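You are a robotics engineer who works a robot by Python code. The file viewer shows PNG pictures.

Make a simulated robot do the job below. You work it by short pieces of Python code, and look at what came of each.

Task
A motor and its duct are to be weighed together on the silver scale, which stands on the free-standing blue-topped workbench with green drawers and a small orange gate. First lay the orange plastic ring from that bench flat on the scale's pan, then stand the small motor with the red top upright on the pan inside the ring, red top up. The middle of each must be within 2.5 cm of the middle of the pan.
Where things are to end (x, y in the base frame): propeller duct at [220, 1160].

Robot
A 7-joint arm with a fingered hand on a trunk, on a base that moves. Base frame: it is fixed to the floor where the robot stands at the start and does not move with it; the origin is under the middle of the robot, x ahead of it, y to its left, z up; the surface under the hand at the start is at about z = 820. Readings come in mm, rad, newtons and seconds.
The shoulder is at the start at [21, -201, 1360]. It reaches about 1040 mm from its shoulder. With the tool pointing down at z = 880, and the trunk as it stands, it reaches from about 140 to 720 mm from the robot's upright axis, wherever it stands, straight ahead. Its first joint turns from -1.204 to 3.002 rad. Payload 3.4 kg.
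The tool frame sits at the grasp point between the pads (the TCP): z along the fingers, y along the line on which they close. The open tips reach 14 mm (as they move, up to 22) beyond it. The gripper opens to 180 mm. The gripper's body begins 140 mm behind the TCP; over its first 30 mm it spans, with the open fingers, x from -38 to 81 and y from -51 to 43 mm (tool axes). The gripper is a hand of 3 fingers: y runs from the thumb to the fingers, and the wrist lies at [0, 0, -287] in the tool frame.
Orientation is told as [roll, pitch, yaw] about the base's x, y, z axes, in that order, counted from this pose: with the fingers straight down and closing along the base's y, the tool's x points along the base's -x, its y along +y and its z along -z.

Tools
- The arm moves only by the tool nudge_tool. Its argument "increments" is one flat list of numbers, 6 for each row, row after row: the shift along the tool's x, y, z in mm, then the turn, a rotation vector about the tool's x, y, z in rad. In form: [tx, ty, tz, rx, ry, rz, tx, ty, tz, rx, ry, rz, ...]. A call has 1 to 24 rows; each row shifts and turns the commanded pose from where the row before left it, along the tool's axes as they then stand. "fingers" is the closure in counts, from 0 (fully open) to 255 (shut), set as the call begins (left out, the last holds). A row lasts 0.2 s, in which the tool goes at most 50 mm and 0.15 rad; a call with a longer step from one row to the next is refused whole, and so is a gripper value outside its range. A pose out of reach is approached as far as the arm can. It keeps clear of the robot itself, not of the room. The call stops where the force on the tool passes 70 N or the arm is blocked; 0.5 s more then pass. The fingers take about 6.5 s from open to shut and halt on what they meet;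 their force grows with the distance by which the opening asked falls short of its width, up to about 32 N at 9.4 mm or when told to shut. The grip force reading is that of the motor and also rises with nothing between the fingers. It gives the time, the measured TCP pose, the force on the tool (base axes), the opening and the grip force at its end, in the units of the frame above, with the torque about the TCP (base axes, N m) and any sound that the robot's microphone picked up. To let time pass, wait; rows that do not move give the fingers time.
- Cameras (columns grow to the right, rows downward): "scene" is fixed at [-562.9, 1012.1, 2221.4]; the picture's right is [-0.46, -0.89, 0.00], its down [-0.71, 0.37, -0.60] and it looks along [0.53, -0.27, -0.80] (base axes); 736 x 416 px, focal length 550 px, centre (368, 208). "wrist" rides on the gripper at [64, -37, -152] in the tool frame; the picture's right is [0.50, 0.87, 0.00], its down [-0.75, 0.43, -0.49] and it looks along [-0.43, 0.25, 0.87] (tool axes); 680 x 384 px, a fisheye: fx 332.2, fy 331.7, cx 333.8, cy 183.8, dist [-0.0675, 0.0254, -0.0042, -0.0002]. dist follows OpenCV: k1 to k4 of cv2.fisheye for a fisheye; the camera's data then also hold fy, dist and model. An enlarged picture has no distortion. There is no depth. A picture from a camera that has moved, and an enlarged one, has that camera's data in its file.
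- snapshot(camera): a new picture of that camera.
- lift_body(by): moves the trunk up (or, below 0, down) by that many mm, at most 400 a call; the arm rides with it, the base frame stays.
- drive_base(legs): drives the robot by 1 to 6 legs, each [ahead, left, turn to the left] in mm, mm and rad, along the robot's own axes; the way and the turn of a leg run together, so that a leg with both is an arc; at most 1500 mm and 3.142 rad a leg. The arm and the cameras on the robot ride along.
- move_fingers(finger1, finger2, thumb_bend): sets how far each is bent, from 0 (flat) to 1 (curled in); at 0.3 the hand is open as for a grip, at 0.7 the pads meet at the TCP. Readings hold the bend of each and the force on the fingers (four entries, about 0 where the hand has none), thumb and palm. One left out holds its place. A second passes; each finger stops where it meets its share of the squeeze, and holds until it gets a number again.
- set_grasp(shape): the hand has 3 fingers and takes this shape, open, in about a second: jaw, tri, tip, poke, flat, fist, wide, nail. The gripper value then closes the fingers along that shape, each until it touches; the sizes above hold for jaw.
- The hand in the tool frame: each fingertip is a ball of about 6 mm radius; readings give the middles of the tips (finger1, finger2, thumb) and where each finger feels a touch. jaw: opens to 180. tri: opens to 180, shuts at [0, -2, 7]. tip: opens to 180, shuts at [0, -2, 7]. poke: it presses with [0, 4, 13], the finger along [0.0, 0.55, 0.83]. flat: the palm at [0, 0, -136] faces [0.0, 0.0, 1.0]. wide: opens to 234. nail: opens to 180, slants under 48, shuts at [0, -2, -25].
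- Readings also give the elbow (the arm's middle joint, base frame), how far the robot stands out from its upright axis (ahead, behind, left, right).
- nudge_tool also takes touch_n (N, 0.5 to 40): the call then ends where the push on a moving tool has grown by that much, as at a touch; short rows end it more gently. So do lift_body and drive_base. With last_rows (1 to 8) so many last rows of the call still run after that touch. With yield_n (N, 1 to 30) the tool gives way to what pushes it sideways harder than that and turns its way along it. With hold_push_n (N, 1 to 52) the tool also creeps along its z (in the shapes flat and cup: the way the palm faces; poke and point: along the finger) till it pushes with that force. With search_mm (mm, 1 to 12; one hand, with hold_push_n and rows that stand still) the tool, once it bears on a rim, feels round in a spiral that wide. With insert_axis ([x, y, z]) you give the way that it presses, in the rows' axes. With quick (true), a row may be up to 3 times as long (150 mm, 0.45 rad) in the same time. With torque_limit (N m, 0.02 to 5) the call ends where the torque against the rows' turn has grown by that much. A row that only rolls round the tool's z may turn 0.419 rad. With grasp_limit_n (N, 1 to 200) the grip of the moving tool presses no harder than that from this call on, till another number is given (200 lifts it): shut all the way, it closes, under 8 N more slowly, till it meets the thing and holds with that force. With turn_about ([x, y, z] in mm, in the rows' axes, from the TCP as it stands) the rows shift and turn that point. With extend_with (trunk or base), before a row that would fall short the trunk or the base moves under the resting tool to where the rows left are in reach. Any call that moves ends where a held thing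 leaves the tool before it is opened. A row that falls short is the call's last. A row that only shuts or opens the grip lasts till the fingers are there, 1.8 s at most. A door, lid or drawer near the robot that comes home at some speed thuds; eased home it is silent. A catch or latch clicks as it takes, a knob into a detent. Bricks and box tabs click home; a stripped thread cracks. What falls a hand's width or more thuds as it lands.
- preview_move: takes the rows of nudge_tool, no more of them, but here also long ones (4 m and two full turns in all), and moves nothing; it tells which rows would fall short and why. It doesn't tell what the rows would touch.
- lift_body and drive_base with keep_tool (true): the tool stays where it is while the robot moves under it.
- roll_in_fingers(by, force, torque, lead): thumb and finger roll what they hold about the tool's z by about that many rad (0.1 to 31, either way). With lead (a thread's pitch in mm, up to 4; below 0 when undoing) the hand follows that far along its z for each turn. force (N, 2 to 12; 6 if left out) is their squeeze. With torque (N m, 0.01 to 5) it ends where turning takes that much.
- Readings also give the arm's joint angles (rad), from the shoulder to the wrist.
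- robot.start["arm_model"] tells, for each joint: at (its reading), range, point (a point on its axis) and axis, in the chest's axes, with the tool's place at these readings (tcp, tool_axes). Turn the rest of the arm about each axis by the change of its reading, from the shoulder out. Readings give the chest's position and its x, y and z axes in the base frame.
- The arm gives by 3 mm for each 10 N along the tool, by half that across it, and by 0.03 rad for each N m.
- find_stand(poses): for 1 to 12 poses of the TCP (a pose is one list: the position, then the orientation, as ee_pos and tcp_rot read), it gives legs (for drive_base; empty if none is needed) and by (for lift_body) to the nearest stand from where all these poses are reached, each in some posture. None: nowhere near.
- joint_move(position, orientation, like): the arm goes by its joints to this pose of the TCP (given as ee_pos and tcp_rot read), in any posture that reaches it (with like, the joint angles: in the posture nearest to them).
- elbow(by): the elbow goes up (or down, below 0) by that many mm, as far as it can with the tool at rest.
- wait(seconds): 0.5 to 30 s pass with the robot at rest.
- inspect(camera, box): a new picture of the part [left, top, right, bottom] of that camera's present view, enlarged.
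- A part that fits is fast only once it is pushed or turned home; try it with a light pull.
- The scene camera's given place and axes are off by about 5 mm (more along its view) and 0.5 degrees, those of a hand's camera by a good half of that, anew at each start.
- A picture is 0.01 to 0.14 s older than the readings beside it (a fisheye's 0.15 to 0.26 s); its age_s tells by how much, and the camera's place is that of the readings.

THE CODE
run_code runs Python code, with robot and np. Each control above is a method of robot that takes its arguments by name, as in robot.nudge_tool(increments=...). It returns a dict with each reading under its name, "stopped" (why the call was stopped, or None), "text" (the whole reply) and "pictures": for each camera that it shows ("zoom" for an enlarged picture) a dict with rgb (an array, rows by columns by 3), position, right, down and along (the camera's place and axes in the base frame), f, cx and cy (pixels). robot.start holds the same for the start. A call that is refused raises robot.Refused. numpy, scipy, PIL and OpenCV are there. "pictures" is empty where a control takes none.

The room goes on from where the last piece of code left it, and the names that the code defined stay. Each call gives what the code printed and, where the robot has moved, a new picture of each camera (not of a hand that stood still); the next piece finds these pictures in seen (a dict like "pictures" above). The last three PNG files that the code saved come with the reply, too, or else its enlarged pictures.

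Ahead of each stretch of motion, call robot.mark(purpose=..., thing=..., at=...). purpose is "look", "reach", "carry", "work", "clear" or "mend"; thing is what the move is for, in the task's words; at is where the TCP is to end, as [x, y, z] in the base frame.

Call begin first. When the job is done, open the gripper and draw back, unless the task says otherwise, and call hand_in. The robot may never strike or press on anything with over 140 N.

Request:
begin()

```text
The code runs in /workdir/runs/start0.
time_s: 0.0
ee_pos: [505.5, -218.9, 947.7]
tcp_rot: [-0.002, 0.001, 0.0]
wrist_force: [-0.2, 0.3, 0.1]
torque: [-0.04, -0.01, 0.03]
grip_width: 179.9
grip_force: 0.1
shape: jaw
bend: [0.3, 0.3, 0.3]
finger forces: [0.1, 0.0, 0.0, 0.0, 0.1, 0.0]
fingertips: [[82.9, 47.4, 7.2], [-82.6, 47.3, 7.1], [0.4, -95.4, 7.0]]
joint angles: [1.112, 0.916, -1.353, 2.051, 1.251, -1.564, -0.468]
elbow: [256.5, -486.2, 1251.6]
trunk travel left (down, up): [-466.0, 76.0]
robot x, y, heading: [0.2, 1.4, 0.0]
stands out: [597.0, 274.0, 252.0, 567.0]
chest position: [5.4, -6.2, 1359.3]
chest axes: [[1.0, 0.0, -0.0057], [0.0, 1.0, 0.0045], [0.0057, -0.0045, 1.0]]
at 0 s; pictures: scene, wrist
```

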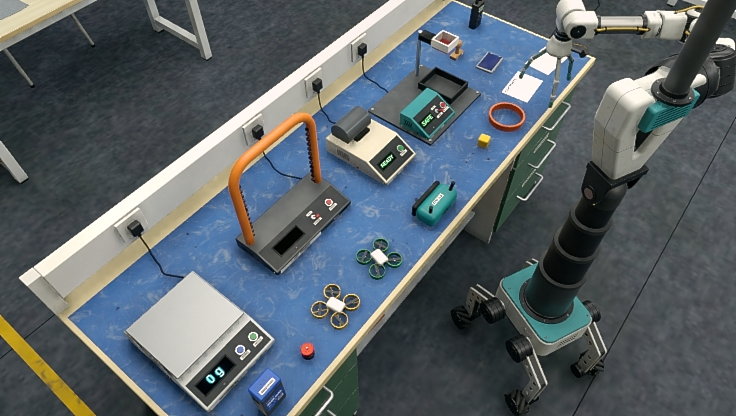

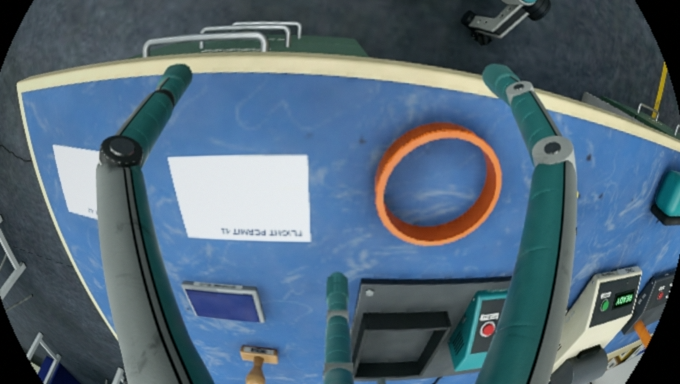

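```python
import json
print({k:(v if k not in('pictures',) else None) for k,v in robot.start.items()})
for k,p in robot.start['pictures'].items():
    print(k,{a:b for a,b in p.items() if a!='rgb'})
from PIL import Image
def zoom(cam,box,name):
    r=robot.inspect(camera=cam,box=box)
    p=r['pictures']['zoom']
    Image.fromarray(p['rgb']).save(name)
    print(name,p['rgb'].shape,{a:b for a,b in p.items() if a!='rgb'})
    return p
z_ring=zoom('scene',[466,85,556,155],'z_ring.png')
z_scale=zoom('scene',[110,255,330,416],'z_scale.png')
z_motor=zoom('scene',[270,320,350,380],'z_motor.png')
```

```text
{'stopped': None, 'text': 'time_s: 0.0\nee_pos: [505.5, -218.9, 947.7]\ntcp_rot: [-0.002, 0.001, 0.0]\nwrist_force: [-0.2, 0.3, 0.1]\ntorque: [-0.04, -0.01, 0.03]\ngrip_width: 179.9\ngrip_force: 0.1\nshape: jaw\nbend: [0.3, 0.3, 0.3]\nfinger forces: [0.1, 0.0, 0.0, 0.0, 0.1, 0.0]\nfingertips: [[82.9, 47.4, 7.2], [-82.6, 47.3, 7.1], [0.4, -95.4, 7.0]]\njoint angles: [1.112, 0.916, -1.353, 2.051, 1.251, -1.564, -0.468]\nelbow: [256.5, -486.2, 1251.6]\ntrunk travel left (down, up): [-466.0, 76.0]\nrobot x, y, heading: [0.2, 1.4, 0.0]\nstands out: [597.0, 274.0, 252.0, 567.0]\nchest position: [5.4, -6.2, 1359.3]\nchest axes: [[1.0, 0.0, -0.0057], [0.0, 1.0, 0.0045], [0.0057, -0.0045, 1.0]]', 'time_s': 0.0, 'ee_pos': [505.5, -218.9, 947.7], 'tcp_rot': [-0.002, 0.001, 0.0], 'wrist_force': [-0.2, 0.3, 0.1], 'torque': [-0.04, -0.01, 0.03], 'grip_width': 179.9, 'grip_force': 0.1, 'shape': 'jaw', 'bend': [0.3, 0.3, 0.3], 'finger forces': [0.1, 0.0, 0.0, 0.0, 0.1, 0.0], 'fingertips': [[82.9, 47.4, 7.2], [-82.6, 47.3, 7.1], [0.4, -95.4, 7.0]], 'joint angles': [1.112, 0.916, -1.353, 2.051, 1.251, -1.564, -0.468], 'elbow': [256.5, -486.2, 1251.6], 'trunk travel left (down, up)': [-466.0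, 76.0], 'robot x, y, heading': [0.2, 1.4, 0.0], 'stands out': [597.0, 274.0, 252.0, 567.0], 'chest position': [5.4, -6.2, 1359.3], 'chest axes': [[1.0, 0.0, -0.0057], [0.0, 1.0, 0.0045], [0.0057, -0.0045, 1.0]], 'pictures': None, 'arm_model': {'at': [1.11108, 0.917, -1.35211, 2.05006, 1.25158, -1.56416, -0.46722], 'range': [[-1.15192, 2.96706], [-0.40143, 2.56563], [-2.56563, 2.56563], [0.03491, 2.51327], [-2.86234, 2.86234], [-2.00713, 2.00713], [-3.00197, 3.00197]], 'point': [[16.5, -119.9, 1.1], [16.5, -194.8, 1.5], [79.5, -286.6, -29.1], [251.9, -481.7, -105.3], [330.3, -394.1, -116.3], [498.3, -208.3, -118.2], [498.7, -208.7, -173.2]], 'axis': [[0.0, -1.0, 0.0045], [-0.4414, -0.0041, -0.8973], [0.5457, -0.795, -0.2649], [0.2763, -0.1277, 0.9525], [0.4502, 0.8928, -0.0109], [0.8929, -0.4501, 0.0102], [0.0072, -0.0084, -0.9999]], 'slides': [False, False, False, False, False, False, False], 'tcp': [500.4, -210.7, -405.4], 'tool_axes': [[-1.0, -0.0002, -0.0072], [-0.0001, 1.0, -0.0084], [0.0072, -0.0084, -0.9999]]}}
scene {'position': array([-562.9, 1012.1, 2221.4]), 'right': array([-0.4571, -0.8894,  0.    ]), 'down': array([-0.7113,  0.3655, -0.6004]), 'along': array([ 0.534 , -0.2744, -0.7997]), 'f': 549.8, 'cx': 368.0, 'cy': 208.0, 'age_s': 0.099}
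wrist {'position': array([ 439.6, -254.8, 1098.6]), 'right': array([-0.5019,  0.8649,  0.0019]), 'down': array([0.7536, 0.4361, 0.492 ]), 'along': array([ 0.4246,  0.2483, -0.8706]), 'f': 332.2, 'cx': 333.8, 'cy': 183.8, 'fy': 331.7, 'dist': array([-0.0675,  0.0254, -0.0042, -0.0002]), 'model': 'fisheye', 'age_s': 0.25}
z_ring.png (416, 736, 3) {'position': array([-562.9, 1012.1, 2221.4]), 'right': array([-0.4571, -0.8894,  0.    ]), 'down': array([-0.7113,  0.3655, -0.6004]), 'along': array([ 0.534 , -0.2744, -0.7997]), 'f': 3267.2, 'cx': -481.8, 'cy': 731.0, 'age_s': 0.099}
z_scale.png (416, 736, 3) {'position': array([-562.9, 1012.1, 2221.4]), 'right': array([-0.4571, -0.8894,  0.    ]), 'down': array([-0.7113,  0.3655, -0.6004]), 'along': array([ 0.534 , -0.2744, -0.7997]), 'f': 1420.5, 'cx': 750.4, 'cy': -121.4, 'age_s': 0.099}
z_motor.png (416, 736, 3) {'position': array([-562.9, 1012.1, 2221.4]), 'right': array([-0.4571, -0.8894,  0.    ]), 'down': array([-0.7113,  0.3655, -0.6004]), 'along': array([ 0.534 , -0.2744, -0.7997]), 'f': 3811.8, 'cx': 770.1, 'cy': -776.5, 'age_s': 0.099}
at 0 s; pictures: z_ring.png, z_scale.png, z_motor.png
```

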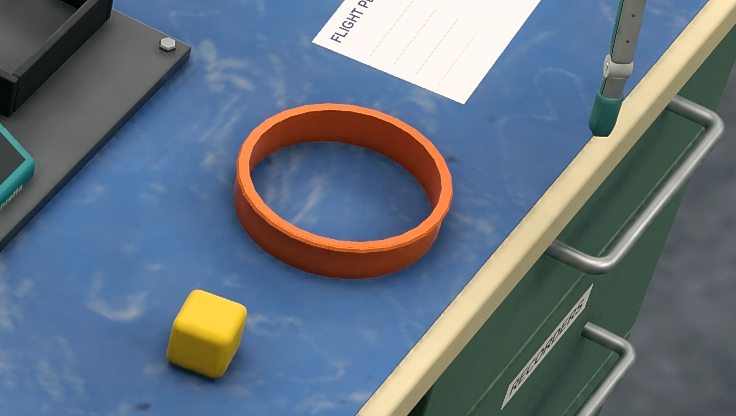

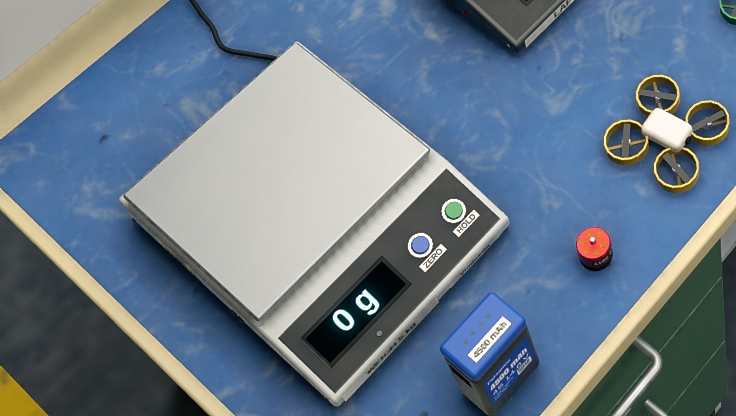

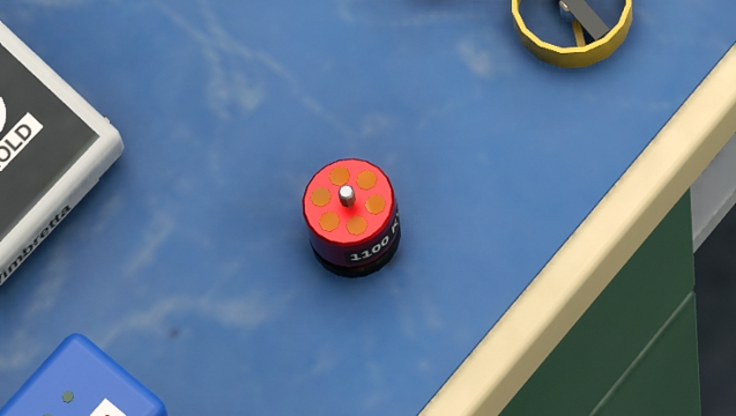

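```python
import cv2
from scipy.spatial.transform import Rotation as Rot
np.set_printoptions(precision=3,suppress=True)
def ray(p,u,v):
    if p.get('model')=='fisheye':
        K=np.array([[p['f'],0,p['cx']],[0,p['fy'],p['cy']],[0,0,1]])
        xy=cv2.fisheye.undistortPoints(np.array([[[u,v]]],float),K,np.array(p['dist'],float))[0,0]
    else:
        xy=[(u-p['cx'])/p['f'],(v-p['cy'])/p['f']]
    d=xy[0]*np.array(p['right'])+xy[1]*np.array(p['down'])+np.array(p['along'])
    return np.array(p['position']),d/np.linalg.norm(d)
def onz(p,u,v,z):
    o,d=ray(p,u,v); return o+d*(z-o[2])/d[2]
def proj(p,P):
    P=np.atleast_2d(P)-np.array(p['position'])
    c=np.stack([P@p['right'],P@p['down'],P@p['along']],1)
    if p.get('model')=='fisheye':
        r=np.hypot(c[:,0],c[:,1]); th=np.arctan2(r,c[:,2]); k=p['dist']
        td=th*(1+k[0]*th**2+k[1]*th**4+k[2]*th**6+k[3]*th**8)
        return np.stack([p['cx']+p['f']*td*c[:,0]/r,p['cy']+p['fy']*td*c[:,1]/r],1)
    return np.stack([p['cx']+p['f']*c[:,0]/c[:,2],p['cy']+p['f']*c[:,1]/c[:,2]],1)
def tri(obs):
    A=np.zeros((3,3));b=np.zeros(3);rs=[]
    for p,u,v in obs:
        o,d=ray(p,u,v);M=np.eye(3)-np.outer(d,d);A+=M;b+=M@o;rs.append((o,M))
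    X=np.linalg.solve(A,b)
    return X,[np.linalg.norm(M@(X-o)) for o,M in rs]
S=robot.start['pictures']['scene'];W0=robot.start['pictures']['wrist']
print('paper corner',tri([(z_ring,464,103),(W0,308,154)]),tri([(z_ring,313,42),(W0,311,241)]))
print('bolt',tri([(z_ring,168,43),(W0,370,293)]))
print('bench front edge',[onz(S,u,v,820) for u,v in [(596,58),(470,210),(290,416)]])
print('bench left end',[onz(S,u,v,820) for u,v in [(60,318),(160,416)]])
for z in (820,850,860): print('ring',z,[onz(z_ring,u,v,z) for u,v in [(237,170),(453,185),(335,103),(355,251)]])
for z in (860,880,900): 
    c=[onz(z_scale,u,v,z) for u,v in [(297,42),(429,149),(257,319),(123,196)]]
    print('pan',z,c,np.mean(c,0))
print('motor',onz(z_motor,349,201,855),onz(z_motor,356,236,820))
w_ring=zoom('wrist',[350,105,530,260],'w_ring.png')
z_base=zoom('scene',[420,200,660,416],'z_base.png')
```

```text
paper corner (array([ 546.896, -216.349,  826.132]), [np.float64(10.107819616818334), np.float64(10.107819616818206)]) (array([ 632.594, -166.195,  829.065]), [np.float64(8.095449913588599), np.float64(8.095449913588427)])
bolt (array([661.64 , -74.562, 840.961]), [np.float64(6.710045271215873), np.float64(6.710045271216144)])
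bench front edge [array([ 623.867, -625.228,  820.   ]), array([217.612, 246.507, 820.   ]), array([-112.868,  998.527,  820.   ])]
bench left end [array([ 423.993, 1464.552,  820.   ]), array([  34.637, 1285.535,  820.   ])]
ring 820 [array([554.77 , -59.823, 820.   ]), array([ 483.266, -170.06 ,  820.   ]), array([ 576.673, -149.094,  820.   ]), array([464.136, -82.819, 820.   ])]
ring 850 [array([530.843, -36.876, 850.   ]), array([ 460.87 , -144.753,  850.   ]), array([ 552.278, -124.236,  850.   ]), array([442.15, -59.38, 850.  ])]
ring 860 [array([522.868, -29.227, 860.   ]), array([ 453.405, -136.318,  860.   ]), array([ 544.146, -115.95 ,  860.   ]), array([434.822, -51.567, 860.   ])]
pan 860 [array([ 374.32 , 1092.843,  860.   ]), array([ 184.87 , 1006.751,  860.   ]), array([  89.246, 1216.264,  860.   ]), array([ 278.202, 1303.803,  860.   ])] [ 231.66  1154.915  860.   ]
pan 880 [array([ 360.552, 1091.657,  880.   ]), array([ 173.885, 1006.83 ,  880.   ]), array([  79.666, 1213.264,  880.   ]), array([ 265.845, 1299.518,  880.   ])] [ 219.987 1152.817  880.   ]
pan 900 [array([ 346.783, 1090.47 ,  900.   ]), array([ 162.899, 1006.908,  900.   ]), array([  70.085, 1210.265,  900.   ]), array([ 253.489, 1295.233,  900.   ])] [ 208.314 1150.719  900.   ]
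motor [ 13.21  894.015 855.   ] [ 13.802 894.203 820.   ]
w_ring.png (680, 680, 3) {'position': array([ 439.6, -254.8, 1098.6]), 'right': array([-0.502,  0.865,  0.002]), 'down': array([0.754, 0.436, 0.492]), 'along': array([ 0.425,  0.248, -0.871]), 'f': 1029.8, 'cx': -50.3, 'cy': 344.9, 'age_s': 0.25}
z_base.png (416, 736, 3) {'position': array([-562.9, 1012.1, 2221.4]), 'right': array([-0.457, -0.889,  0.   ]), 'down': array([-0.711,  0.365, -0.6  ]), 'along': array([ 0.534, -0.274, -0.8  ]), 'f': 1058.8, 'cx': 36.7, 'cy': 15.4, 'age_s': 0.099}
at 0 s; pictures: w_ring.png, z_base.png
```

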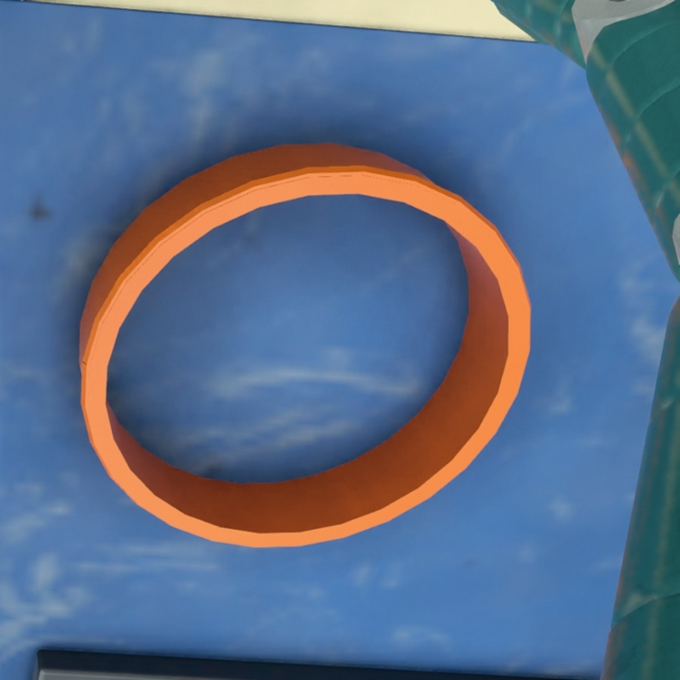

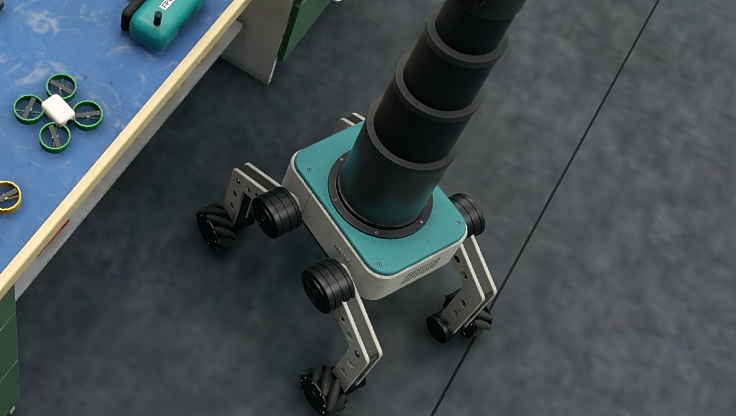

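```python
from scipy.optimize import least_squares
def circ(P):
    P=np.array(P)[:,:2];A=np.c_[2*P,np.ones(len(P))];s=np.linalg.lstsq(A,(P**2).sum(1),rcond=None)[0]
    r=np.sqrt(s[2]+s[0]**2+s[1]**2);return s[:2],r,np.std(np.linalg.norm(P-s[:2],axis=1))
top_in=[(107,385),(122,325),(166,262),(240,214),(345,194),(445,220),(495,270),(509,330),(485,410),(430,472),(350,519),(262,533),(180,515),(130,468)]
top_out=[(81,385),(92,440),(135,505),(200,539),(262,547),(350,534),(440,485),(505,410),(530,320),(518,262),(480,213)]
bot_in=[(140,452),(178,474),(250,483),(310,475),(370,449),(420,409),(455,360),(469,305),(463,255)]
for z in (845,850,855):
    print(z,'in',circ([onz(w_ring,u,v,z) for u,v in top_in]),'out',circ([onz(w_ring,u,v,z) for u,v in top_out]))
for z in (815,820,825): print(z,'bot in',circ([onz(w_ring,u,v,z) for u,v in bot_in]))
print('plate edge',[onz(W0,u,v,828) for u,v in [(357,279),(440,278),(510,277)]])
print('bench edge',[onz(W0,u,v,820) for u,v in [(20,80),(250,51),(400,58),(600,112)]])
print('cube',onz(z_ring,210,315,850))
z_hand=zoom('scene',[500,20,620,120],'z_hand.png')
w_edge=zoom('wrist',[120,0,400,110],'w_edge.png')
z_cab=zoom('scene',[270,330,420,416],'z_cab.png')
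```

```text
845 in (array([521.835, -88.73 ]), np.float64(56.8729748357027), np.float64(0.6547120975295392)) out (array([521.552, -89.705]), np.float64(63.46553879619659), np.float64(0.42953644902189553))
850 in (array([520.214, -92.004]), np.float64(55.751662240362336), np.float64(0.6418037359852697)) out (array([519.936, -92.96 ]), np.float64(62.214246627501744), np.float64(0.42106767045285765))
855 in (array([518.593, -95.278]), np.float64(54.630349645022285), np.float64(0.6288953744409683)) out (array([518.32 , -96.215]), np.float64(60.962954458807644), np.float64(0.41259889188380466))
815 bot in (array([522.807, -87.982]), np.float64(59.627617164370015), np.float64(0.4020891035823123))
820 bot in (array([521.34 , -90.923]), np.float64(58.57635452042716), np.float64(0.39500008553607846))
825 bot in (array([519.873, -93.864]), np.float64(57.525091876485526), np.float64(0.3879110674898335))
plate edge [array([668.473, -90.134, 828.   ]), array([621.173,   1.399, 828.   ]), array([577.614, 101.302, 828.   ])]
bench edge [array([ 644.351, -598.789,  820.   ]), array([ 498.997, -301.89 ,  820.   ]), array([ 441.603, -188.303,  820.   ]), array([338.104,  43.634, 820.   ])]
cube [437.853  46.464 850.   ]
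z_hand.png (416, 736, 3) {'position': array([-562.9, 1012.1, 2221.4]), 'right': array([-0.457, -0.889,  0.   ]), 'down': array([-0.711,  0.365, -0.6  ]), 'along': array([ 0.534, -0.274, -0.8  ]), 'f': 2287.1, 'cx': -430.7, 'cy': 782.1, 'age_s': 0.099}
w_edge.png (680, 680, 3) {'position': array([ 439.6, -254.8, 1098.6]), 'right': array([-0.502,  0.865,  0.002]), 'down': array([0.754, 0.436, 0.492]), 'along': array([ 0.425,  0.248, -0.871]), 'f': 588.1, 'cx': 543.2, 'cy': 641.7, 'age_s': 0.25}
z_cab.png (416, 736, 3) {'position': array([-562.9, 1012.1, 2221.4]), 'right': array([-0.457, -0.889,  0.   ]), 'down': array([-0.711,  0.365, -0.6  ]), 'along': array([ 0.534, -0.274, -0.8  ]), 'f': 2659.4, 'cx': 479.3, 'cy': -590.1, 'age_s': 0.099}
at 0 s; pictures: z_hand.png, w_edge.png, z_cab.png
```

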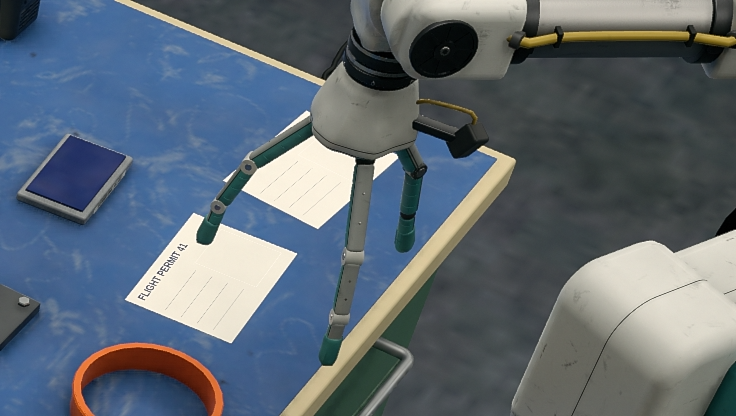

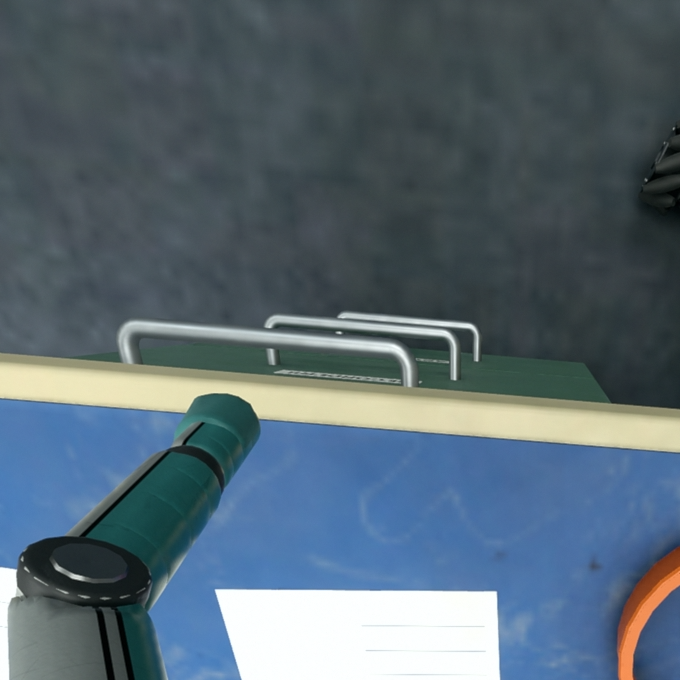

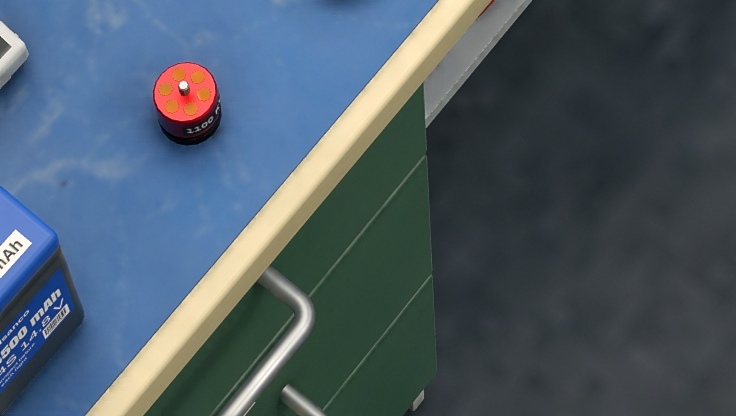

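```python
R0=np.diag([-1.,1.,-1.])
def Rtool(rpy): return Rot.from_euler('xyz',rpy).as_matrix()@R0
st=robot.start
tips=np.array(st['ee_pos'])+np.array(st['fingertips'])@Rtool(st['tcp_rot']).T
print(tips,proj(z_hand,tips),proj(W0,tips))
def corr(p,x):
    q=dict(p);R=Rot.from_rotvec(x[:3]).as_matrix()
    for k in('right','down','along'): q[k]=R@np.array(p[k])
    q['position']=np.array(p['position'])+x[3:6];return q
tip_px=np.array([[329,356],[205,236],[404,243]])
def res(x):
    r=list(x[:3]/0.007)+list(x[3:6]/5)
    r+=list(((proj(corr(z_hand,x),tips)-tip_px)/2.5).ravel())
    for (a,b,z) in [((464,103),(308,154),820),((313,42),(311,241),820),((168,43),(370,293),833)]:
        r+=list((onz(corr(z_ring,x),*a,z+x[6])-onz(W0,*b,z+x[6]))[:2]/2.5)
    r.append(x[6]/5)
    return r
sol=least_squares(res,np.zeros(7));XS=sol.x;print(XS,np.array(res(XS)))
Sc=corr(S,XS)
E=np.array([onz(corr(z_hand,XS),516,160,820),onz(corr(z_base,XS),240,10,820),onz(corr(z_cab,XS),130,410,820)]);print('edge',E)
t=E[-1]-E[0];t/=np.linalg.norm(t);n=np.array([t[1],-t[0],0]);print('n',n,np.arctan2(n[1],n[0]),E@n)
for z in (870,880,890): 
    c=np.array([onz(corr(z_scale,XS),u,v,z) for u,v in [(297,42),(429,149),(257,319),(123,196)]])
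    print('pan',z,np.mean(c,0),np.mean(c,0)@n,np.mean(c,0)@t)
m=onz(corr(z_motor,XS),349,201,855);print('motor',m,m@n,m@t)
print('handle',[(z,onz(w_edge,270,335,z)@n,onz(corr(z_ring,XS),665,195,z)@n) for z in (700,720,740,760)])
print('battery top',[(z,onz(corr(z_scale,XS),485,335,z)) for z in (900,920,940)])
print('wheels',[onz(corr(z_base,XS),u,v,50) for u,v in [(216,226),(323,390),(475,322)]])
print(robot.find_stand(poses=[[[228,1155,900],[0,0,0.43]],[[228,1155,980],[0,0,0.43]],[[25,895,840],[0,0,0.43]]]) if False else '')
try:
    r=robot.find_stand(poses=[[228,1155,900,0,0,0.43],[228,1155,980,0,0,0.43],[25,895,840,0,0,0.43]]);print(r['text'])
except Exception as e: print(e)
```

```text
[[ 422.593 -171.514  940.488]
 [ 588.093 -171.614  940.423]
 [ 505.093 -314.314  940.891]] [[303.752 337.539]
 [182.671 220.468]
 [376.942 226.587]] [[487.664  79.897]
 [329.64  285.221]
 [172.316  80.57 ]]
[-0.003  0.001  0.013  4.495  0.264  0.525  1.265] [-0.444  0.072  1.892  0.899  0.053  0.105 -0.95  -1.587  0.527 -1.128
 -1.064 -0.609  0.905 -0.247  0.996  0.428  1.194  0.041  0.253]
edge [[ 652.083 -615.822  820.   ]
 [ 244.095  230.731  820.   ]
 [-112.39   986.402  820.   ]]
n [0.903 0.431 0.   ] 0.4451868737051081 [323.335 319.662 323.335]
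pan 870 [ 227.528 1160.296  870.   ] 705.0050838212899 949.2229352101333
pan 880 [ 221.714 1159.202  880.   ] 699.2870745477819 950.7387753641891
pan 890 [ 215.901 1158.108  890.   ] 693.5690652742741 952.254615518245
motor [ 18.809 897.621 855.   ] 403.51464029851866 802.0301477301017
handle [(700, np.float64(313.4973943215671), np.float64(309.0801783931937)), (720, np.float64(312.16930807519384), np.float64(304.1245204120417)), (740, np.float64(310.84122182882044), np.float64(299.16886243088965)), (760, np.float64(309.51313558244703), np.float64(294.2132044497375))]
battery top [(900, array([ -38.829, 1027.402,  900.   ])), (920, array([ -46.69 , 1027.174,  920.   ])), (940, array([ -54.551, 1026.947,  940.   ]))]
wheels [array([196.897, 182.174,  50.   ]), array([-207.486,  181.854,   50.   ]), array([-233.426, -189.561,   50.   ])]

legs: [[-300.0, 825.0, 0.0], [0.0, 0.0, 0.524]]
by: -300.0
at 0 s; pictures: scene, wrist
```

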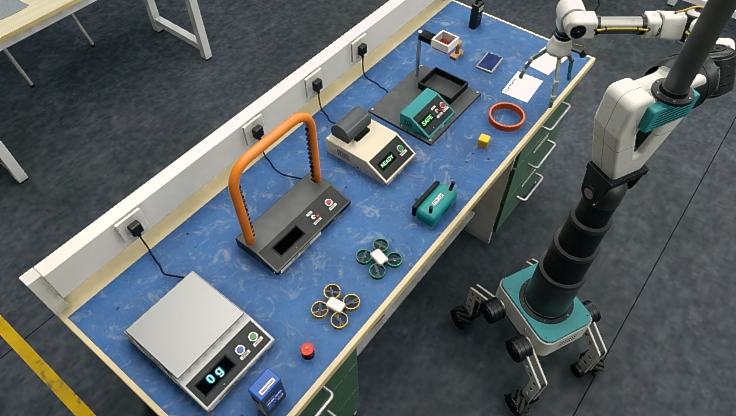

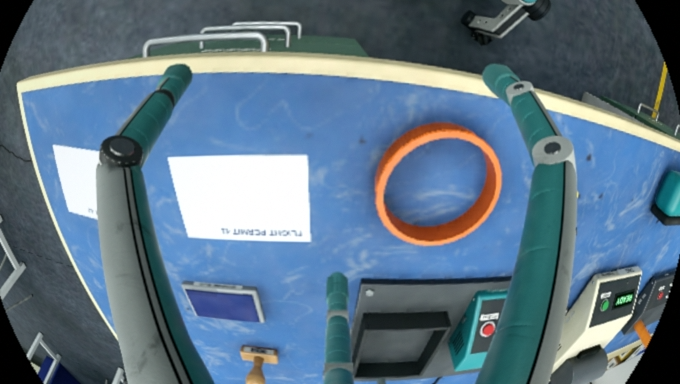

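```python
w1=zoom('wrist',[467,47,527,107],'w1.png');w2=zoom('wrist',[307,255,367,315],'w2.png');w3=zoom('wrist',[147,47,207,107],'w3.png')
ims=[]
for w,T in zip((w1,w2,w3),tips):
    im=w['rgb'].copy();u,v=proj(w,T)[0];d=(T-w['position'])@w['along']
    cv2.circle(im,(int(u),int(v)),int(6*w['f']/d),(255,0,0),2);print(u,v,w['f']/d);ims.append(im)
Image.fromarray(np.hstack(ims)).save('tips.png')
import os
for f in('w1.png','w2.png','w3.png'):os.remove(f)
```

```text
w1.png (680, 680, 3) {'position': array([ 439.6, -254.8, 1098.6]), 'right': array([-0.502,  0.865,  0.002]), 'down': array([0.754, 0.436, 0.492]), 'along': array([ 0.425,  0.248, -0.871]), 'f': 2281.9, 'cx': -1002.3, 'cy': 1225.8, 'age_s': 0.25}
w2.png (680, 680, 3) {'position': array([ 439.6, -254.8, 1098.6]), 'right': array([-0.502,  0.865,  0.002]), 'down': array([0.754, 0.436, 0.492]), 'along': array([ 0.425,  0.248, -0.871]), 'f': 2536.7, 'cx': 313.2, 'cy': -475.0, 'age_s': 0.25}
w3.png (680, 680, 3) {'position': array([ 439.6, -254.8, 1098.6]), 'right': array([-0.502,  0.865,  0.002]), 'down': array([0.754, 0.436, 0.492]), 'along': array([ 0.425,  0.248, -0.871]), 'f': 2356.1, 'cx': 1658.8, 'cy': 1245.1, 'age_s': 0.25}
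209.8324325268129 406.02170749719846 15.100848351501886
280.18446081842797 331.08146737358504 11.456813633653159
332.20546364532584 395.7855738344954 15.672603228945688
at 0 s; pictures: none, as the robot has not moved
```

View /workdir/runs/start0/tips.png

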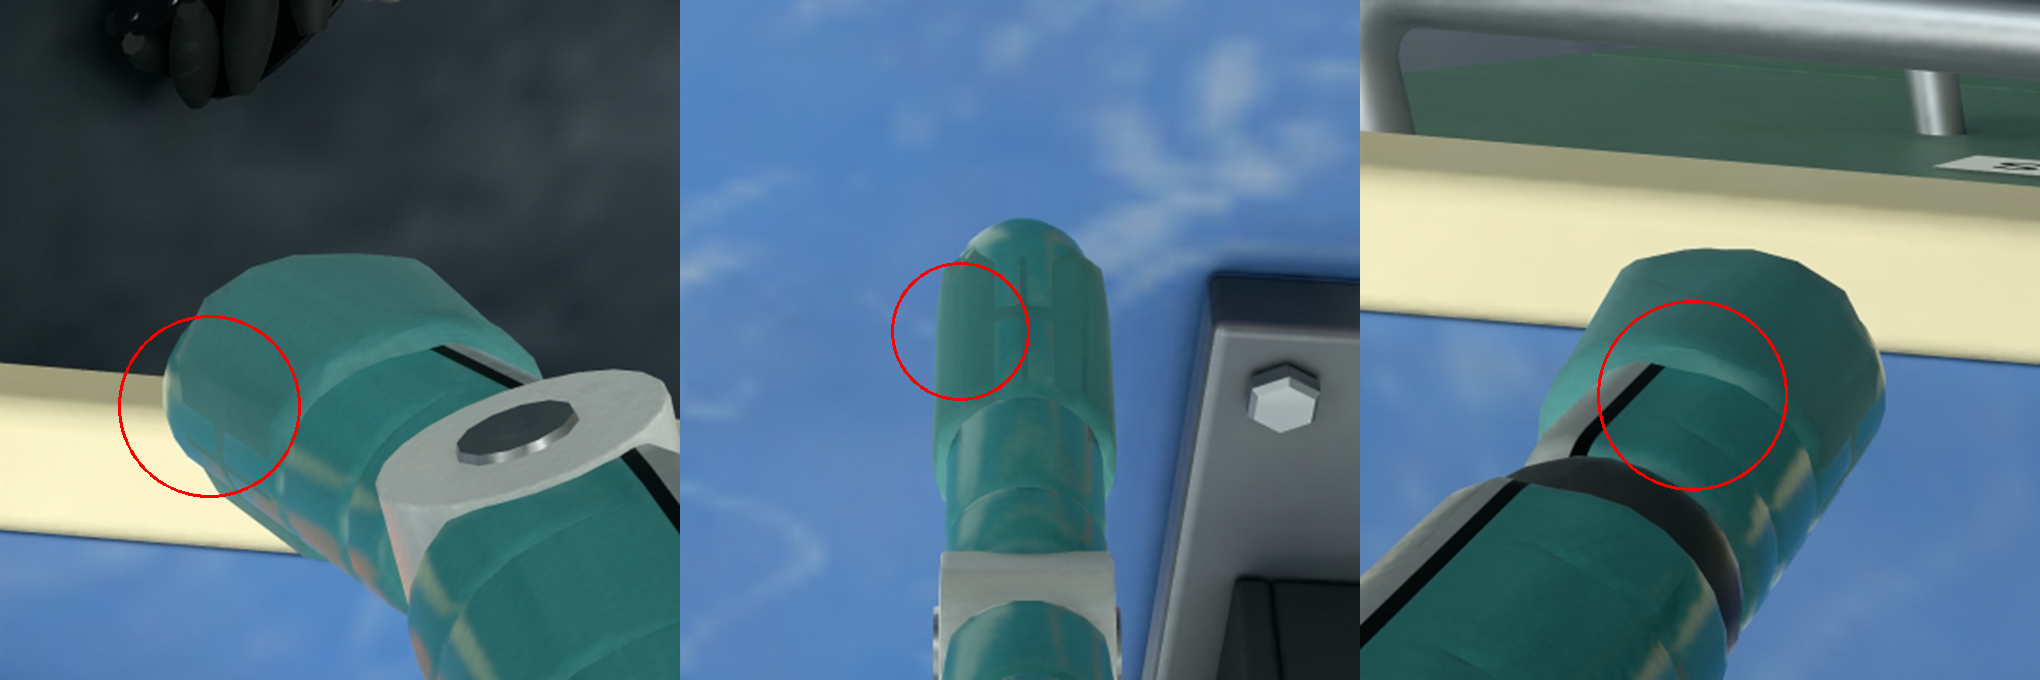

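```python
def wcorr(p,x):
    # x in camera axes (right, down, along)
    B=np.stack([p['right'],p['down'],p['along']],1);q=dict(p)
    B2=B@Rot.from_rotvec(x[:3]).as_matrix()
    q['right'],q['down'],q['along']=B2.T;q['position']=np.array(p['position'])+B@x[3:6];return q
wt=[(268,372),(342,287),(395,350)]
def res(x):
    xs,xw,dz=x[:6],x[6:12],x[12]
    r=list(xs[:3]/0.007)+list(xs[3:6]/5)+list(xw[:3]/0.006)+list(xw[3:]/3)+[dz/5]
    r+=list(((proj(corr(z_hand,xs),tips)-tip_px)/2.5).ravel())
    for w,T,px in zip((w1,w2,w3),tips,wt): r+=list((proj(wcorr(w,xw),T)[0]-px)/(np.array([5,12]) if w is w2 else 18))
    for (a,b,z) in [((464,103),(308,154),820),((313,42),(311,241),820),((168,43),(370,293),833)]:
        r+=list((onz(corr(z_ring,xs),*a,z+dz)-onz(wcorr(W0,xw),*b,z+dz))[:2]/1.5)
    return r
sol=least_squares(res,np.zeros(13));XS=sol.x[:6];XW=sol.x[6:12];print(sol.x,np.array(res(sol.x)))
wr=wcorr(w_ring,XW)
for z in (845,850,855):
    print(z,'out',circ([onz(wr,u,v,z) for u,v in top_out]),'scene',circ([onz(corr(z_ring,XS),u,v,z) for u,v in [(237,170),(453,185),(335,103),(355,250)]]))
print('bot in',circ([onz(wr,u,v,820) for u,v in bot_in]))
E=np.array([onz(corr(z_hand,XS),516,160,820),onz(corr(z_base,XS),240,10,820),onz(corr(z_cab,XS),130,410,820)])
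t=E[-1]-E[0];t/=np.linalg.norm(t);n=np.array([t[1],-t[0],0]);print('n',n,np.arctan2(n[1],n[0]),E@n)
print('pan',np.mean([onz(corr(z_scale,XS),u,v,880) for u,v in [(297,42),(429,149),(257,319),(123,196)]],0))
print('motor',onz(corr(z_motor,XS),349,201,855))
Sc=corr(S,XS)
print('gate feet',[(onz(Sc,u,v,860)@n,onz(Sc,u,v,860)@t) for u,v in [(250,243),(318,181)]])
print('gate top',[(z,onz(Sc,268,139,z)@n) for z in (1050,1100,1150)])
AM=st['arm_model']
def fk(q):
    R=np.eye(3);p=np.zeros(3);pts=[]
    for a,c,d in zip(AM['axis'],AM['point'],np.array(q)-AM['at']):
        a=np.array(a);c=np.array(c);pts.append(R@c+p)
        Ri=Rot.from_rotvec(a/np.linalg.norm(a)*d).as_matrix();p=p+R@(c-Ri@c);R=R@Ri
    return R@np.array(AM['tcp'])+p,R@np.array(AM['tool_axes']).T,np.array(pts)
for e in (0.035,0.3,0.5,0.7,0.9):
    q=np.array(AM['at']);q[3]=e;P=fk(q)[2];print(e,np.linalg.norm(P[5]-P[1]))
```

```text
[-0.    -0.005  0.01   3.038  0.898  0.151 -0.003 -0.004  0.003 -4.012
  2.462 -0.479  0.824] [-0.062 -0.688  1.402  0.608  0.18   0.03  -0.546 -0.671  0.533 -1.337
  0.821 -0.16   0.165 -0.472 -0.709  0.695  0.133 -0.88   0.174  0.515
 -0.835 -0.643  0.422  0.661  0.395  0.134  0.205  0.002  0.752  0.198
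 -0.736]
845 out (array([527.714, -91.32 ]), np.float64(63.95552478341758), np.float64(0.4655104473087857)) scene (array([526.55 , -89.788]), np.float64(64.54391101873858), np.float64(0.2534037410858337))
850 out (array([526.059, -94.572]), np.float64(62.70257941134029), np.float64(0.45639068537128935)) scene (array([522.604, -85.782]), np.float64(64.30947039462205), np.float64(0.252483311408096))
855 out (array([524.405, -97.824]), np.float64(61.44963403925557), np.float64(0.44727092343380753)) scene (array([518.658, -81.777]), np.float64(64.07502977050102), np.float64(0.2515628817304931))
bot in (array([527.546, -92.69 ]), np.float64(58.985408080184676), np.float64(0.38067080334764086))
n [0.904 0.427 0.   ] 0.44171900751940063 [327.2   323.517 327.2  ]
pan [ 230.385 1161.265  880.   ]
motor [ 25.243 899.766 855.   ]
gate feet [(np.float64(760.4570415883866), np.float64(662.0601033647727)), (np.float64(759.5345865866241), np.float64(357.39706125030426))]
gate top [(1050, np.float64(866.636148349561)), (1100, np.float64(826.5307410136883)), (1150, np.float64(786.4253336778156))]
0.035 745.1379174752951
0.3 753.9581891144354
0.5 751.8747989425382
0.7 742.2893244771491
0.9 725.2979515802289
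at 0 s; pictures: none, as the robot has not moved
```

```python
last=dict(st)
def show(r):
    global last
    last=r
    print({k:r.get(k) for k in('stopped','time_s','ee_pos','tcp_rot','wrist_force','grip_width','grip_force','finger forces','fingertips','joint angles','robot x, y, heading')})
    for l in r['text'].split('\n'):
        if l.split(':')[0] not in st: print('  >',l)
    return r
def rows_to(ctrl,yaw=None,step=30,nmin=3):
    """Bezier path from the present pose through control points, eased in and out"""
    p0=np.array(last['ee_pos'],float);Ra=Rtool(last['tcp_rot'])
    Rb=Rtool([0,0,last['tcp_rot'][2] if yaw is None else yaw])
    C=np.array([p0]+[np.array(c,float) for c in ctrl]);s=np.linspace(0,1,400)[:,None,None];B=np.repeat(C[None],400,0)
    while B.shape[1]>1: B=B[:,:-1]*(1-s)+B[:,1:]*s
    B=B[:,0];L=np.r_[0,np.cumsum(np.linalg.norm(np.diff(B,axis=0),axis=1))]
    rv=Rot.from_matrix(Ra.T@Rb).as_rotvec()
    N=int(min(24,max(nmin,np.ceil(1.5*L[-1]/step),np.ceil(1.5*np.linalg.norm(rv)/0.12))))
    u=np.arange(1,N+1)/N;u=3*u**2-2*u**3
    rows=[];p=p0;R=Ra
    for a in u:
        q=np.array([np.interp(a*L[-1],L,B[:,i]) for i in range(3)]);Rn=Ra@Rot.from_rotvec(rv*a).as_matrix()
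        rows+=list(R.T@(q-p))+list(Rot.from_matrix(R.T@Rn).as_rotvec());p=q;R=Rn
    return [float(x) for x in rows]
rows=rows_to([[524,-110,947],[527,-91,895]],0)
print(robot.preview_move(increments=rows)['text'])
robot.mark(purpose='reach',thing='orange plastic ring',at=[527,-91,845])
r=show(robot.nudge_tool(increments=rows,fingers=25))
```

```text
every row is in reach
fingertips at the last pose, as now bent (base frame): [[442.0, -42.0, 890.0], [608.0, -42.0, 890.0], [525.0, -186.0, 890.0]]
{'stopped': None, 'time_s': 2.9, 'ee_pos': [526.3, -92.2, 896.2], 'tcp_rot': [-0.001, 0.001, 0.0], 'wrist_force': [0.6, 0.5, 0.0], 'grip_width': 162.0, 'grip_force': 0.1, 'finger forces': [0.0, 0.1, 0.0, 0.1, 0.0, 0.0], 'fingertips': [[75.3, 42.4, 7.2], [-74.4, 43.5, 6.7], [-0.2, -87.2, 6.6]], 'joint angles': [1.072, 0.602, -1.417, 1.873, 1.136, -1.56, -0.33], 'robot x, y, heading': [0.2, 1.4, 0.0]}
  > joints allow a turn about the tool's z of: [3.665, -2.793]
at 3 s; pictures: scene, wrist
```

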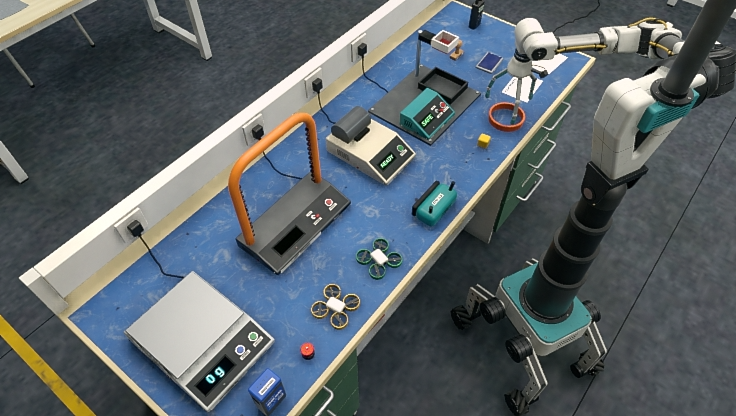

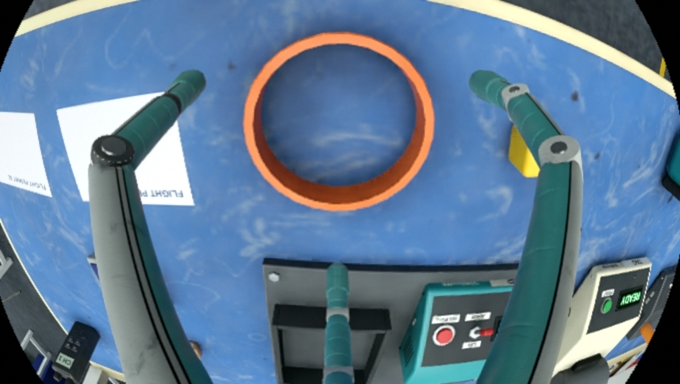

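```python
W1=robot.snapshot(camera='wrist')['pictures']['wrist']
a=wcorr(W0,XW);b=wcorr(W1,XW)
print('paper',tri([(a,311,241),(b,193.5,205.5)]),tri([(a,168,157),(b,57,109)]),'spot',tri([(wr,40,211),(b,231,66)]))
def orange_outline(p):
    h=cv2.cvtColor(p['rgb'],cv2.COLOR_RGB2HSV);I=p['rgb'].astype(int)
    m=((I[...,0]-I[...,2]>25)&(I[...,0]-I[...,1]>35)).astype(np.uint8)
    cs,_=cv2.findContours(m,cv2.RETR_EXTERNAL,cv2.CHAIN_APPROX_NONE);return max(cs,key=cv2.contourArea)[:,0]
c=orange_outline(W1)[::8]
for z in (842,845,848,851): print(z,circ([onz(b,u+.5,v+.5,z) for u,v in c]),circ([onz(wr,u,v,z) for u,v in top_out]))
```

```text
paper (array([ 658.55 , -162.939,  818.697]), [np.float64(0.8135407364421313), np.float64(0.8135407364421612)]) (array([ 640.491, -342.816,  817.088]), [np.float64(0.52187100337779), np.float64(0.5218710033776892)]) spot (array([ 530.176, -176.955,  818.317]), [np.float64(0.09281614019551065), np.float64(0.0928161401956011)])
842 (array([528.674, -88.895]), np.float64(64.52376439240328), np.float64(0.24689932419253321)) (array([528.706, -89.369]), np.float64(64.70729200667552), np.float64(0.4709823044712854))
845 (array([527.743, -89.494]), np.float64(63.58508012396934), np.float64(0.243307461354267)) (array([527.714, -91.32 ]), np.float64(63.95552478341758), np.float64(0.4655104473087857))
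848 (array([526.812, -90.092]), np.float64(62.64639585554199), np.float64(0.23971559851599852)) (array([526.721, -93.271]), np.float64(63.203757560171006), np.float64(0.46003859014630194))
851 (array([525.88, -90.69]), np.float64(61.70771158710522), np.float64(0.23612373567772998)) (array([525.728, -95.222]), np.float64(62.45199033692103), np.float64(0.45456673298380645))
at 3 s; pictures: none, as the robot has not moved
```

```python
robot.mark(purpose='reach',thing='orange plastic ring',at=[528,-89,839])
r=show(robot.nudge_tool(increments=rows_to([[528,-89.3,838.5]],0,step=18)))
if r['stopped'] is None and abs(r['wrist_force'][2])<3:
    r=show(robot.nudge_tool(increments=[0]*6,fingers=255,grasp_limit_n=10))
```

```text
{'stopped': None, 'time_s': 4.3, 'ee_pos': [528.2, -86.0, 838.5], 'tcp_rot': [-0.001, 0.001, 0.0], 'wrist_force': [0.1, -0.2, 0.2], 'grip_width': 162.0, 'grip_force': 0.0, 'finger forces': [0.0, 0.1, 0.0, 0.1, 0.0, 0.0], 'fingertips': [[75.3, 42.4, 7.2], [-74.4, 43.5, 6.7], [-0.2, -87.2, 6.6]], 'joint angles': [1.021, 0.564, -1.478, 1.773, 1.072, -1.464, -0.356], 'robot x, y, heading': [0.2, 1.4, 0.0]}
  > joints allow a turn about the tool's z of: [4.538, -2.793]
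{'stopped': None, 'time_s': 6.5, 'ee_pos': [528.2, -86.4, 838.1], 'tcp_rot': [-0.001, 0.001, 0.0], 'wrist_force': [0.1, 0.9, -0.6], 'grip_width': 112.3, 'grip_force': 9.8, 'finger forces': [8.0, 7.8, 0.0, 0.1, 9.0, 0.0], 'fingertips': [[55.5, 32.5, 7.9], [-56.7, 33.0, 7.4], [0.4, -62.0, 7.5]], 'joint angles': [1.021, 0.564, -1.478, 1.773, 1.072, -1.463, -0.356], 'robot x, y, heading': [0.2, 1.4, 0.0]}
  > mean force: [-0.05, -0.23, -0.21]
  > touch: [[51.8, 30.1, 6.9], [-52.6, 30.1, 7.6], [0.0, -58.5, 6.1]]
  > joints allow a turn about the tool's z of: [4.538, -2.793]
at 7 s; pictures: scene, wrist
```

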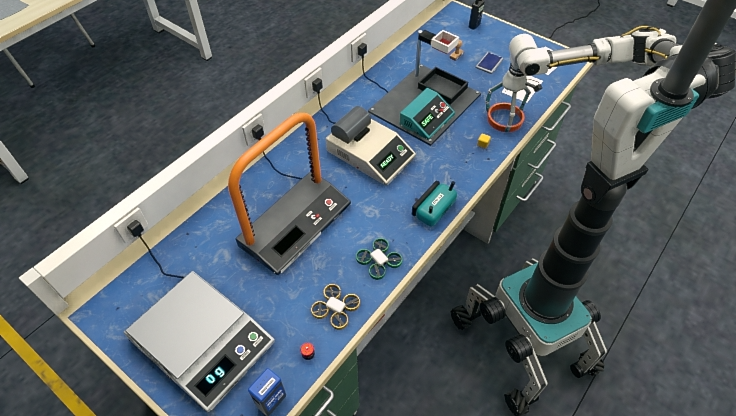

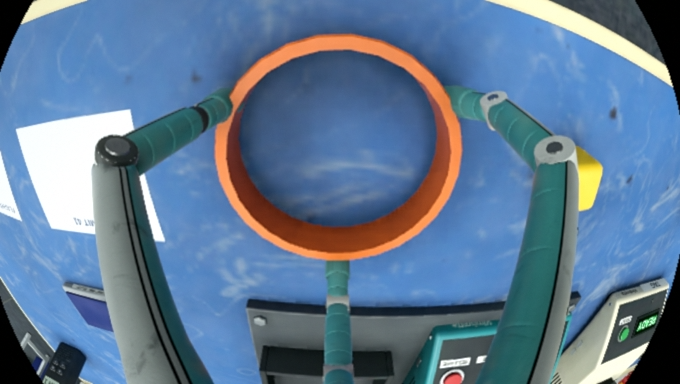

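```python
W2=seen['wrist']
robot.mark(purpose='carry',thing='orange plastic ring',at=[505,-100,1010])
r=show(robot.nudge_tool(increments=rows_to([[528,-86.4,930],[505,-100,1010]],0,step=32)))
```

```text
{'stopped': None, 'time_s': 8.8, 'ee_pos': [502.9, -103.4, 1010.1], 'tcp_rot': [0.004, -0.001, 0.0], 'wrist_force': [-0.8, -0.4, -0.6], 'grip_width': 112.3, 'grip_force': 9.8, 'finger forces': [8.5, 8.3, 0.0, 0.0, 9.7, 0.0], 'fingertips': [[55.5, 32.5, 7.9], [-56.7, 33.0, 7.4], [0.4, -62.0, 7.5]], 'joint angles': [1.213, 0.681, -1.319, 2.07, 1.328, -1.716, -0.236], 'robot x, y, heading': [0.2, 1.4, 0.0]}
  > touch: [[52.2, 30.3, 6.7], [-52.5, 30.3, 7.1], [-0.2, -58.0, 6.3]]
  > joints allow a turn about the tool's z of: [3.316, -2.793]
at 9 s; pictures: scene, wrist
```

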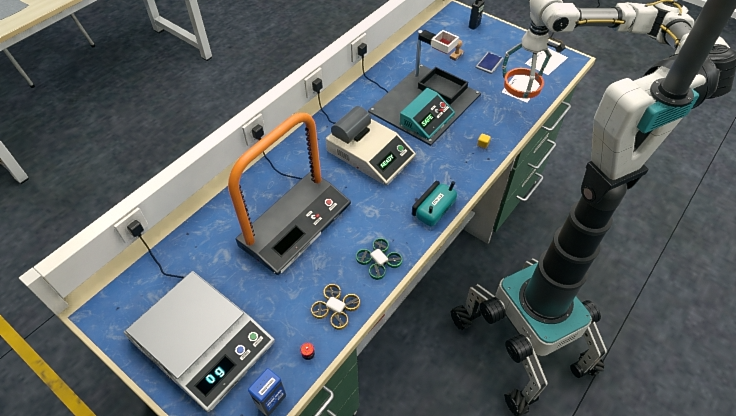

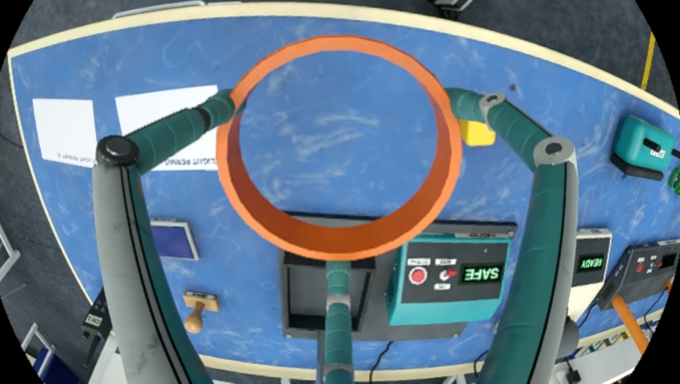

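```python
robot.mark(purpose='carry',thing='orange plastic ring',at=[-35,1085,1010])
r=show(robot.drive_base(legs=[[-100,280,0.442]]))
b=np.array(r['robot x, y, heading']);print(b[:2]@n[:2],b[:2]@t[:2],r['stands out'])
```

```text
{'stopped': None, 'time_s': 11.5, 'ee_pos': [337.6, 377.8, 1009.8], 'tcp_rot': [0.003, -0.002, 0.446], 'wrist_force': [-0.3, 0.7, 0.1], 'grip_width': 112.3, 'grip_force': 10.5, 'finger forces': [8.6, 8.7, 0.0, 0.1, 10.8, 0.0], 'fingertips': [[54.7, 32.0, 8.1], [-55.6, 31.8, 6.9], [0.4, -62.0, 7.5]], 'joint angles': [1.213, 0.679, -1.319, 2.07, 1.33, -1.717, -0.234], 'robot x, y, heading': [-156.2, 253.1, 0.446]}
  > touch: [[52.9, 29.9, 7.6], [-53.2, 29.2, 7.0], [0.0, -58.1, 6.6]]
-33.008873266642354 295.58156959740694 [582.0, 281.0, 269.0, 498.0]
at 11 s; pictures: scene, wrist
```

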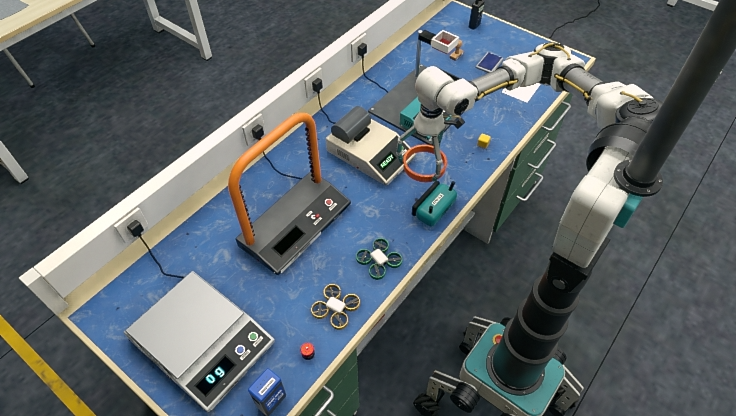

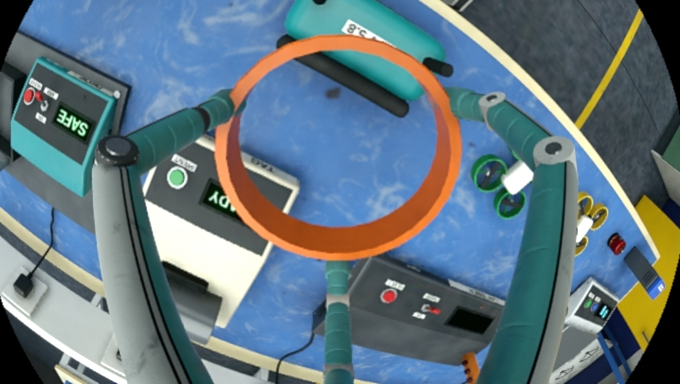

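```python
W3=seen['wrist'];S3=corr(seen['scene'],XS)
print('axis',[(z,proj(S3,[b[0],b[1],z])[0]) for z in (1400,1500,1600,1700,1800,1900,2000)])
wa=zoom('wrist',[470,0,680,260],'w_aisle.png');im=wa['rgb'].copy();wc=wcorr(wa,XW)
for nn in (-300,-30,250):
    for tt in range(400,1500,100):
        u,v=proj(wc,nn*n+tt*t)[0]
        if abs(u)<2000 and abs(v)<2000: cv2.circle(im,(int(u),int(v)),3,(255,0,0),-1);cv2.putText(im,str(tt),(int(u),int(v)),0,0.35,(255,255,255))
Image.fromarray(im).save('w_aisle.png')
zb=zoom('scene',[300,290,600,416],'z_base.png')
zc=corr(z_cab,XS)
print('handle',[(z,onz(zc,275,365,z)@n,onz(zc,275,365,z)@t) for z in (700,720,740)],'cab foot',[(onz(zc,437,370,z)@n,onz(zc,437,370,z)@t) for z in (50,100)])
print('battery',tri([(corr(z_scale,XS),485,335),(wcorr(W3,XW),656,288)]))
zt=zoom('scene',[600,0,736,200],'z_top.png')
```

```text
axis [(1400, array([622.934, 175.648])), (1500, array([643.193, 139.792])), (1600, array([666.969,  97.712])), (1700, array([695.264,  47.633])), (1800, array([729.502, -12.963])), (1900, array([771.774, -87.779])), (2000, array([ 825.286, -182.487]))]
w_aisle.png (680, 680, 3) {'position': array([ 295.7,  317.2, 1161.8]), 'right': array([-0.825,  0.565,  0.002]), 'down': array([0.492, 0.716, 0.495]), 'along': array([ 0.278,  0.409, -0.869]), 'f': 158.5, 'cx': 339.9, 'cy': 339.9, 'age_s': 0.224}
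z_base.png (416, 736, 3) {'position': array([-562.9, 1012.1, 2221.4]), 'right': array([-0.457, -0.889,  0.   ]), 'down': array([-0.711,  0.365, -0.6  ]), 'along': array([ 0.534, -0.274, -0.8  ]), 'f': 1348.8, 'cx': 166.8, 'cy': -94.3, 'age_s': 0.106}
handle [(700, np.float64(313.82898168215746), np.float64(852.3737736307557)), (720, np.float64(308.7433339378391), np.float64(856.3530296890212)), (740, np.float64(303.65768619352076), np.float64(860.3322857472866))] cab foot [(np.float64(373.84137441623653), np.float64(645.7738996207099)), (np.float64(363.5511249648435), np.float64(657.5012758986595))]
battery (array([ -45.873, 1029.406,  934.091]), [np.float64(0.02195855361993566), np.float64(0.02195855361994791)])
z_top.png (416, 736, 3) {'position': array([-562.9, 1012.1, 2221.4]), 'right': array([-0.457, -0.889,  0.   ]), 'down': array([-0.711,  0.365, -0.6  ]), 'along': array([ 0.534, -0.274, -0.8  ]), 'f': 1143.5, 'cx': -29.4, 'cy': 432.6, 'age_s': 0.106}
at 11 s; pictures: w_aisle.png, z_base.png, z_top.png
```

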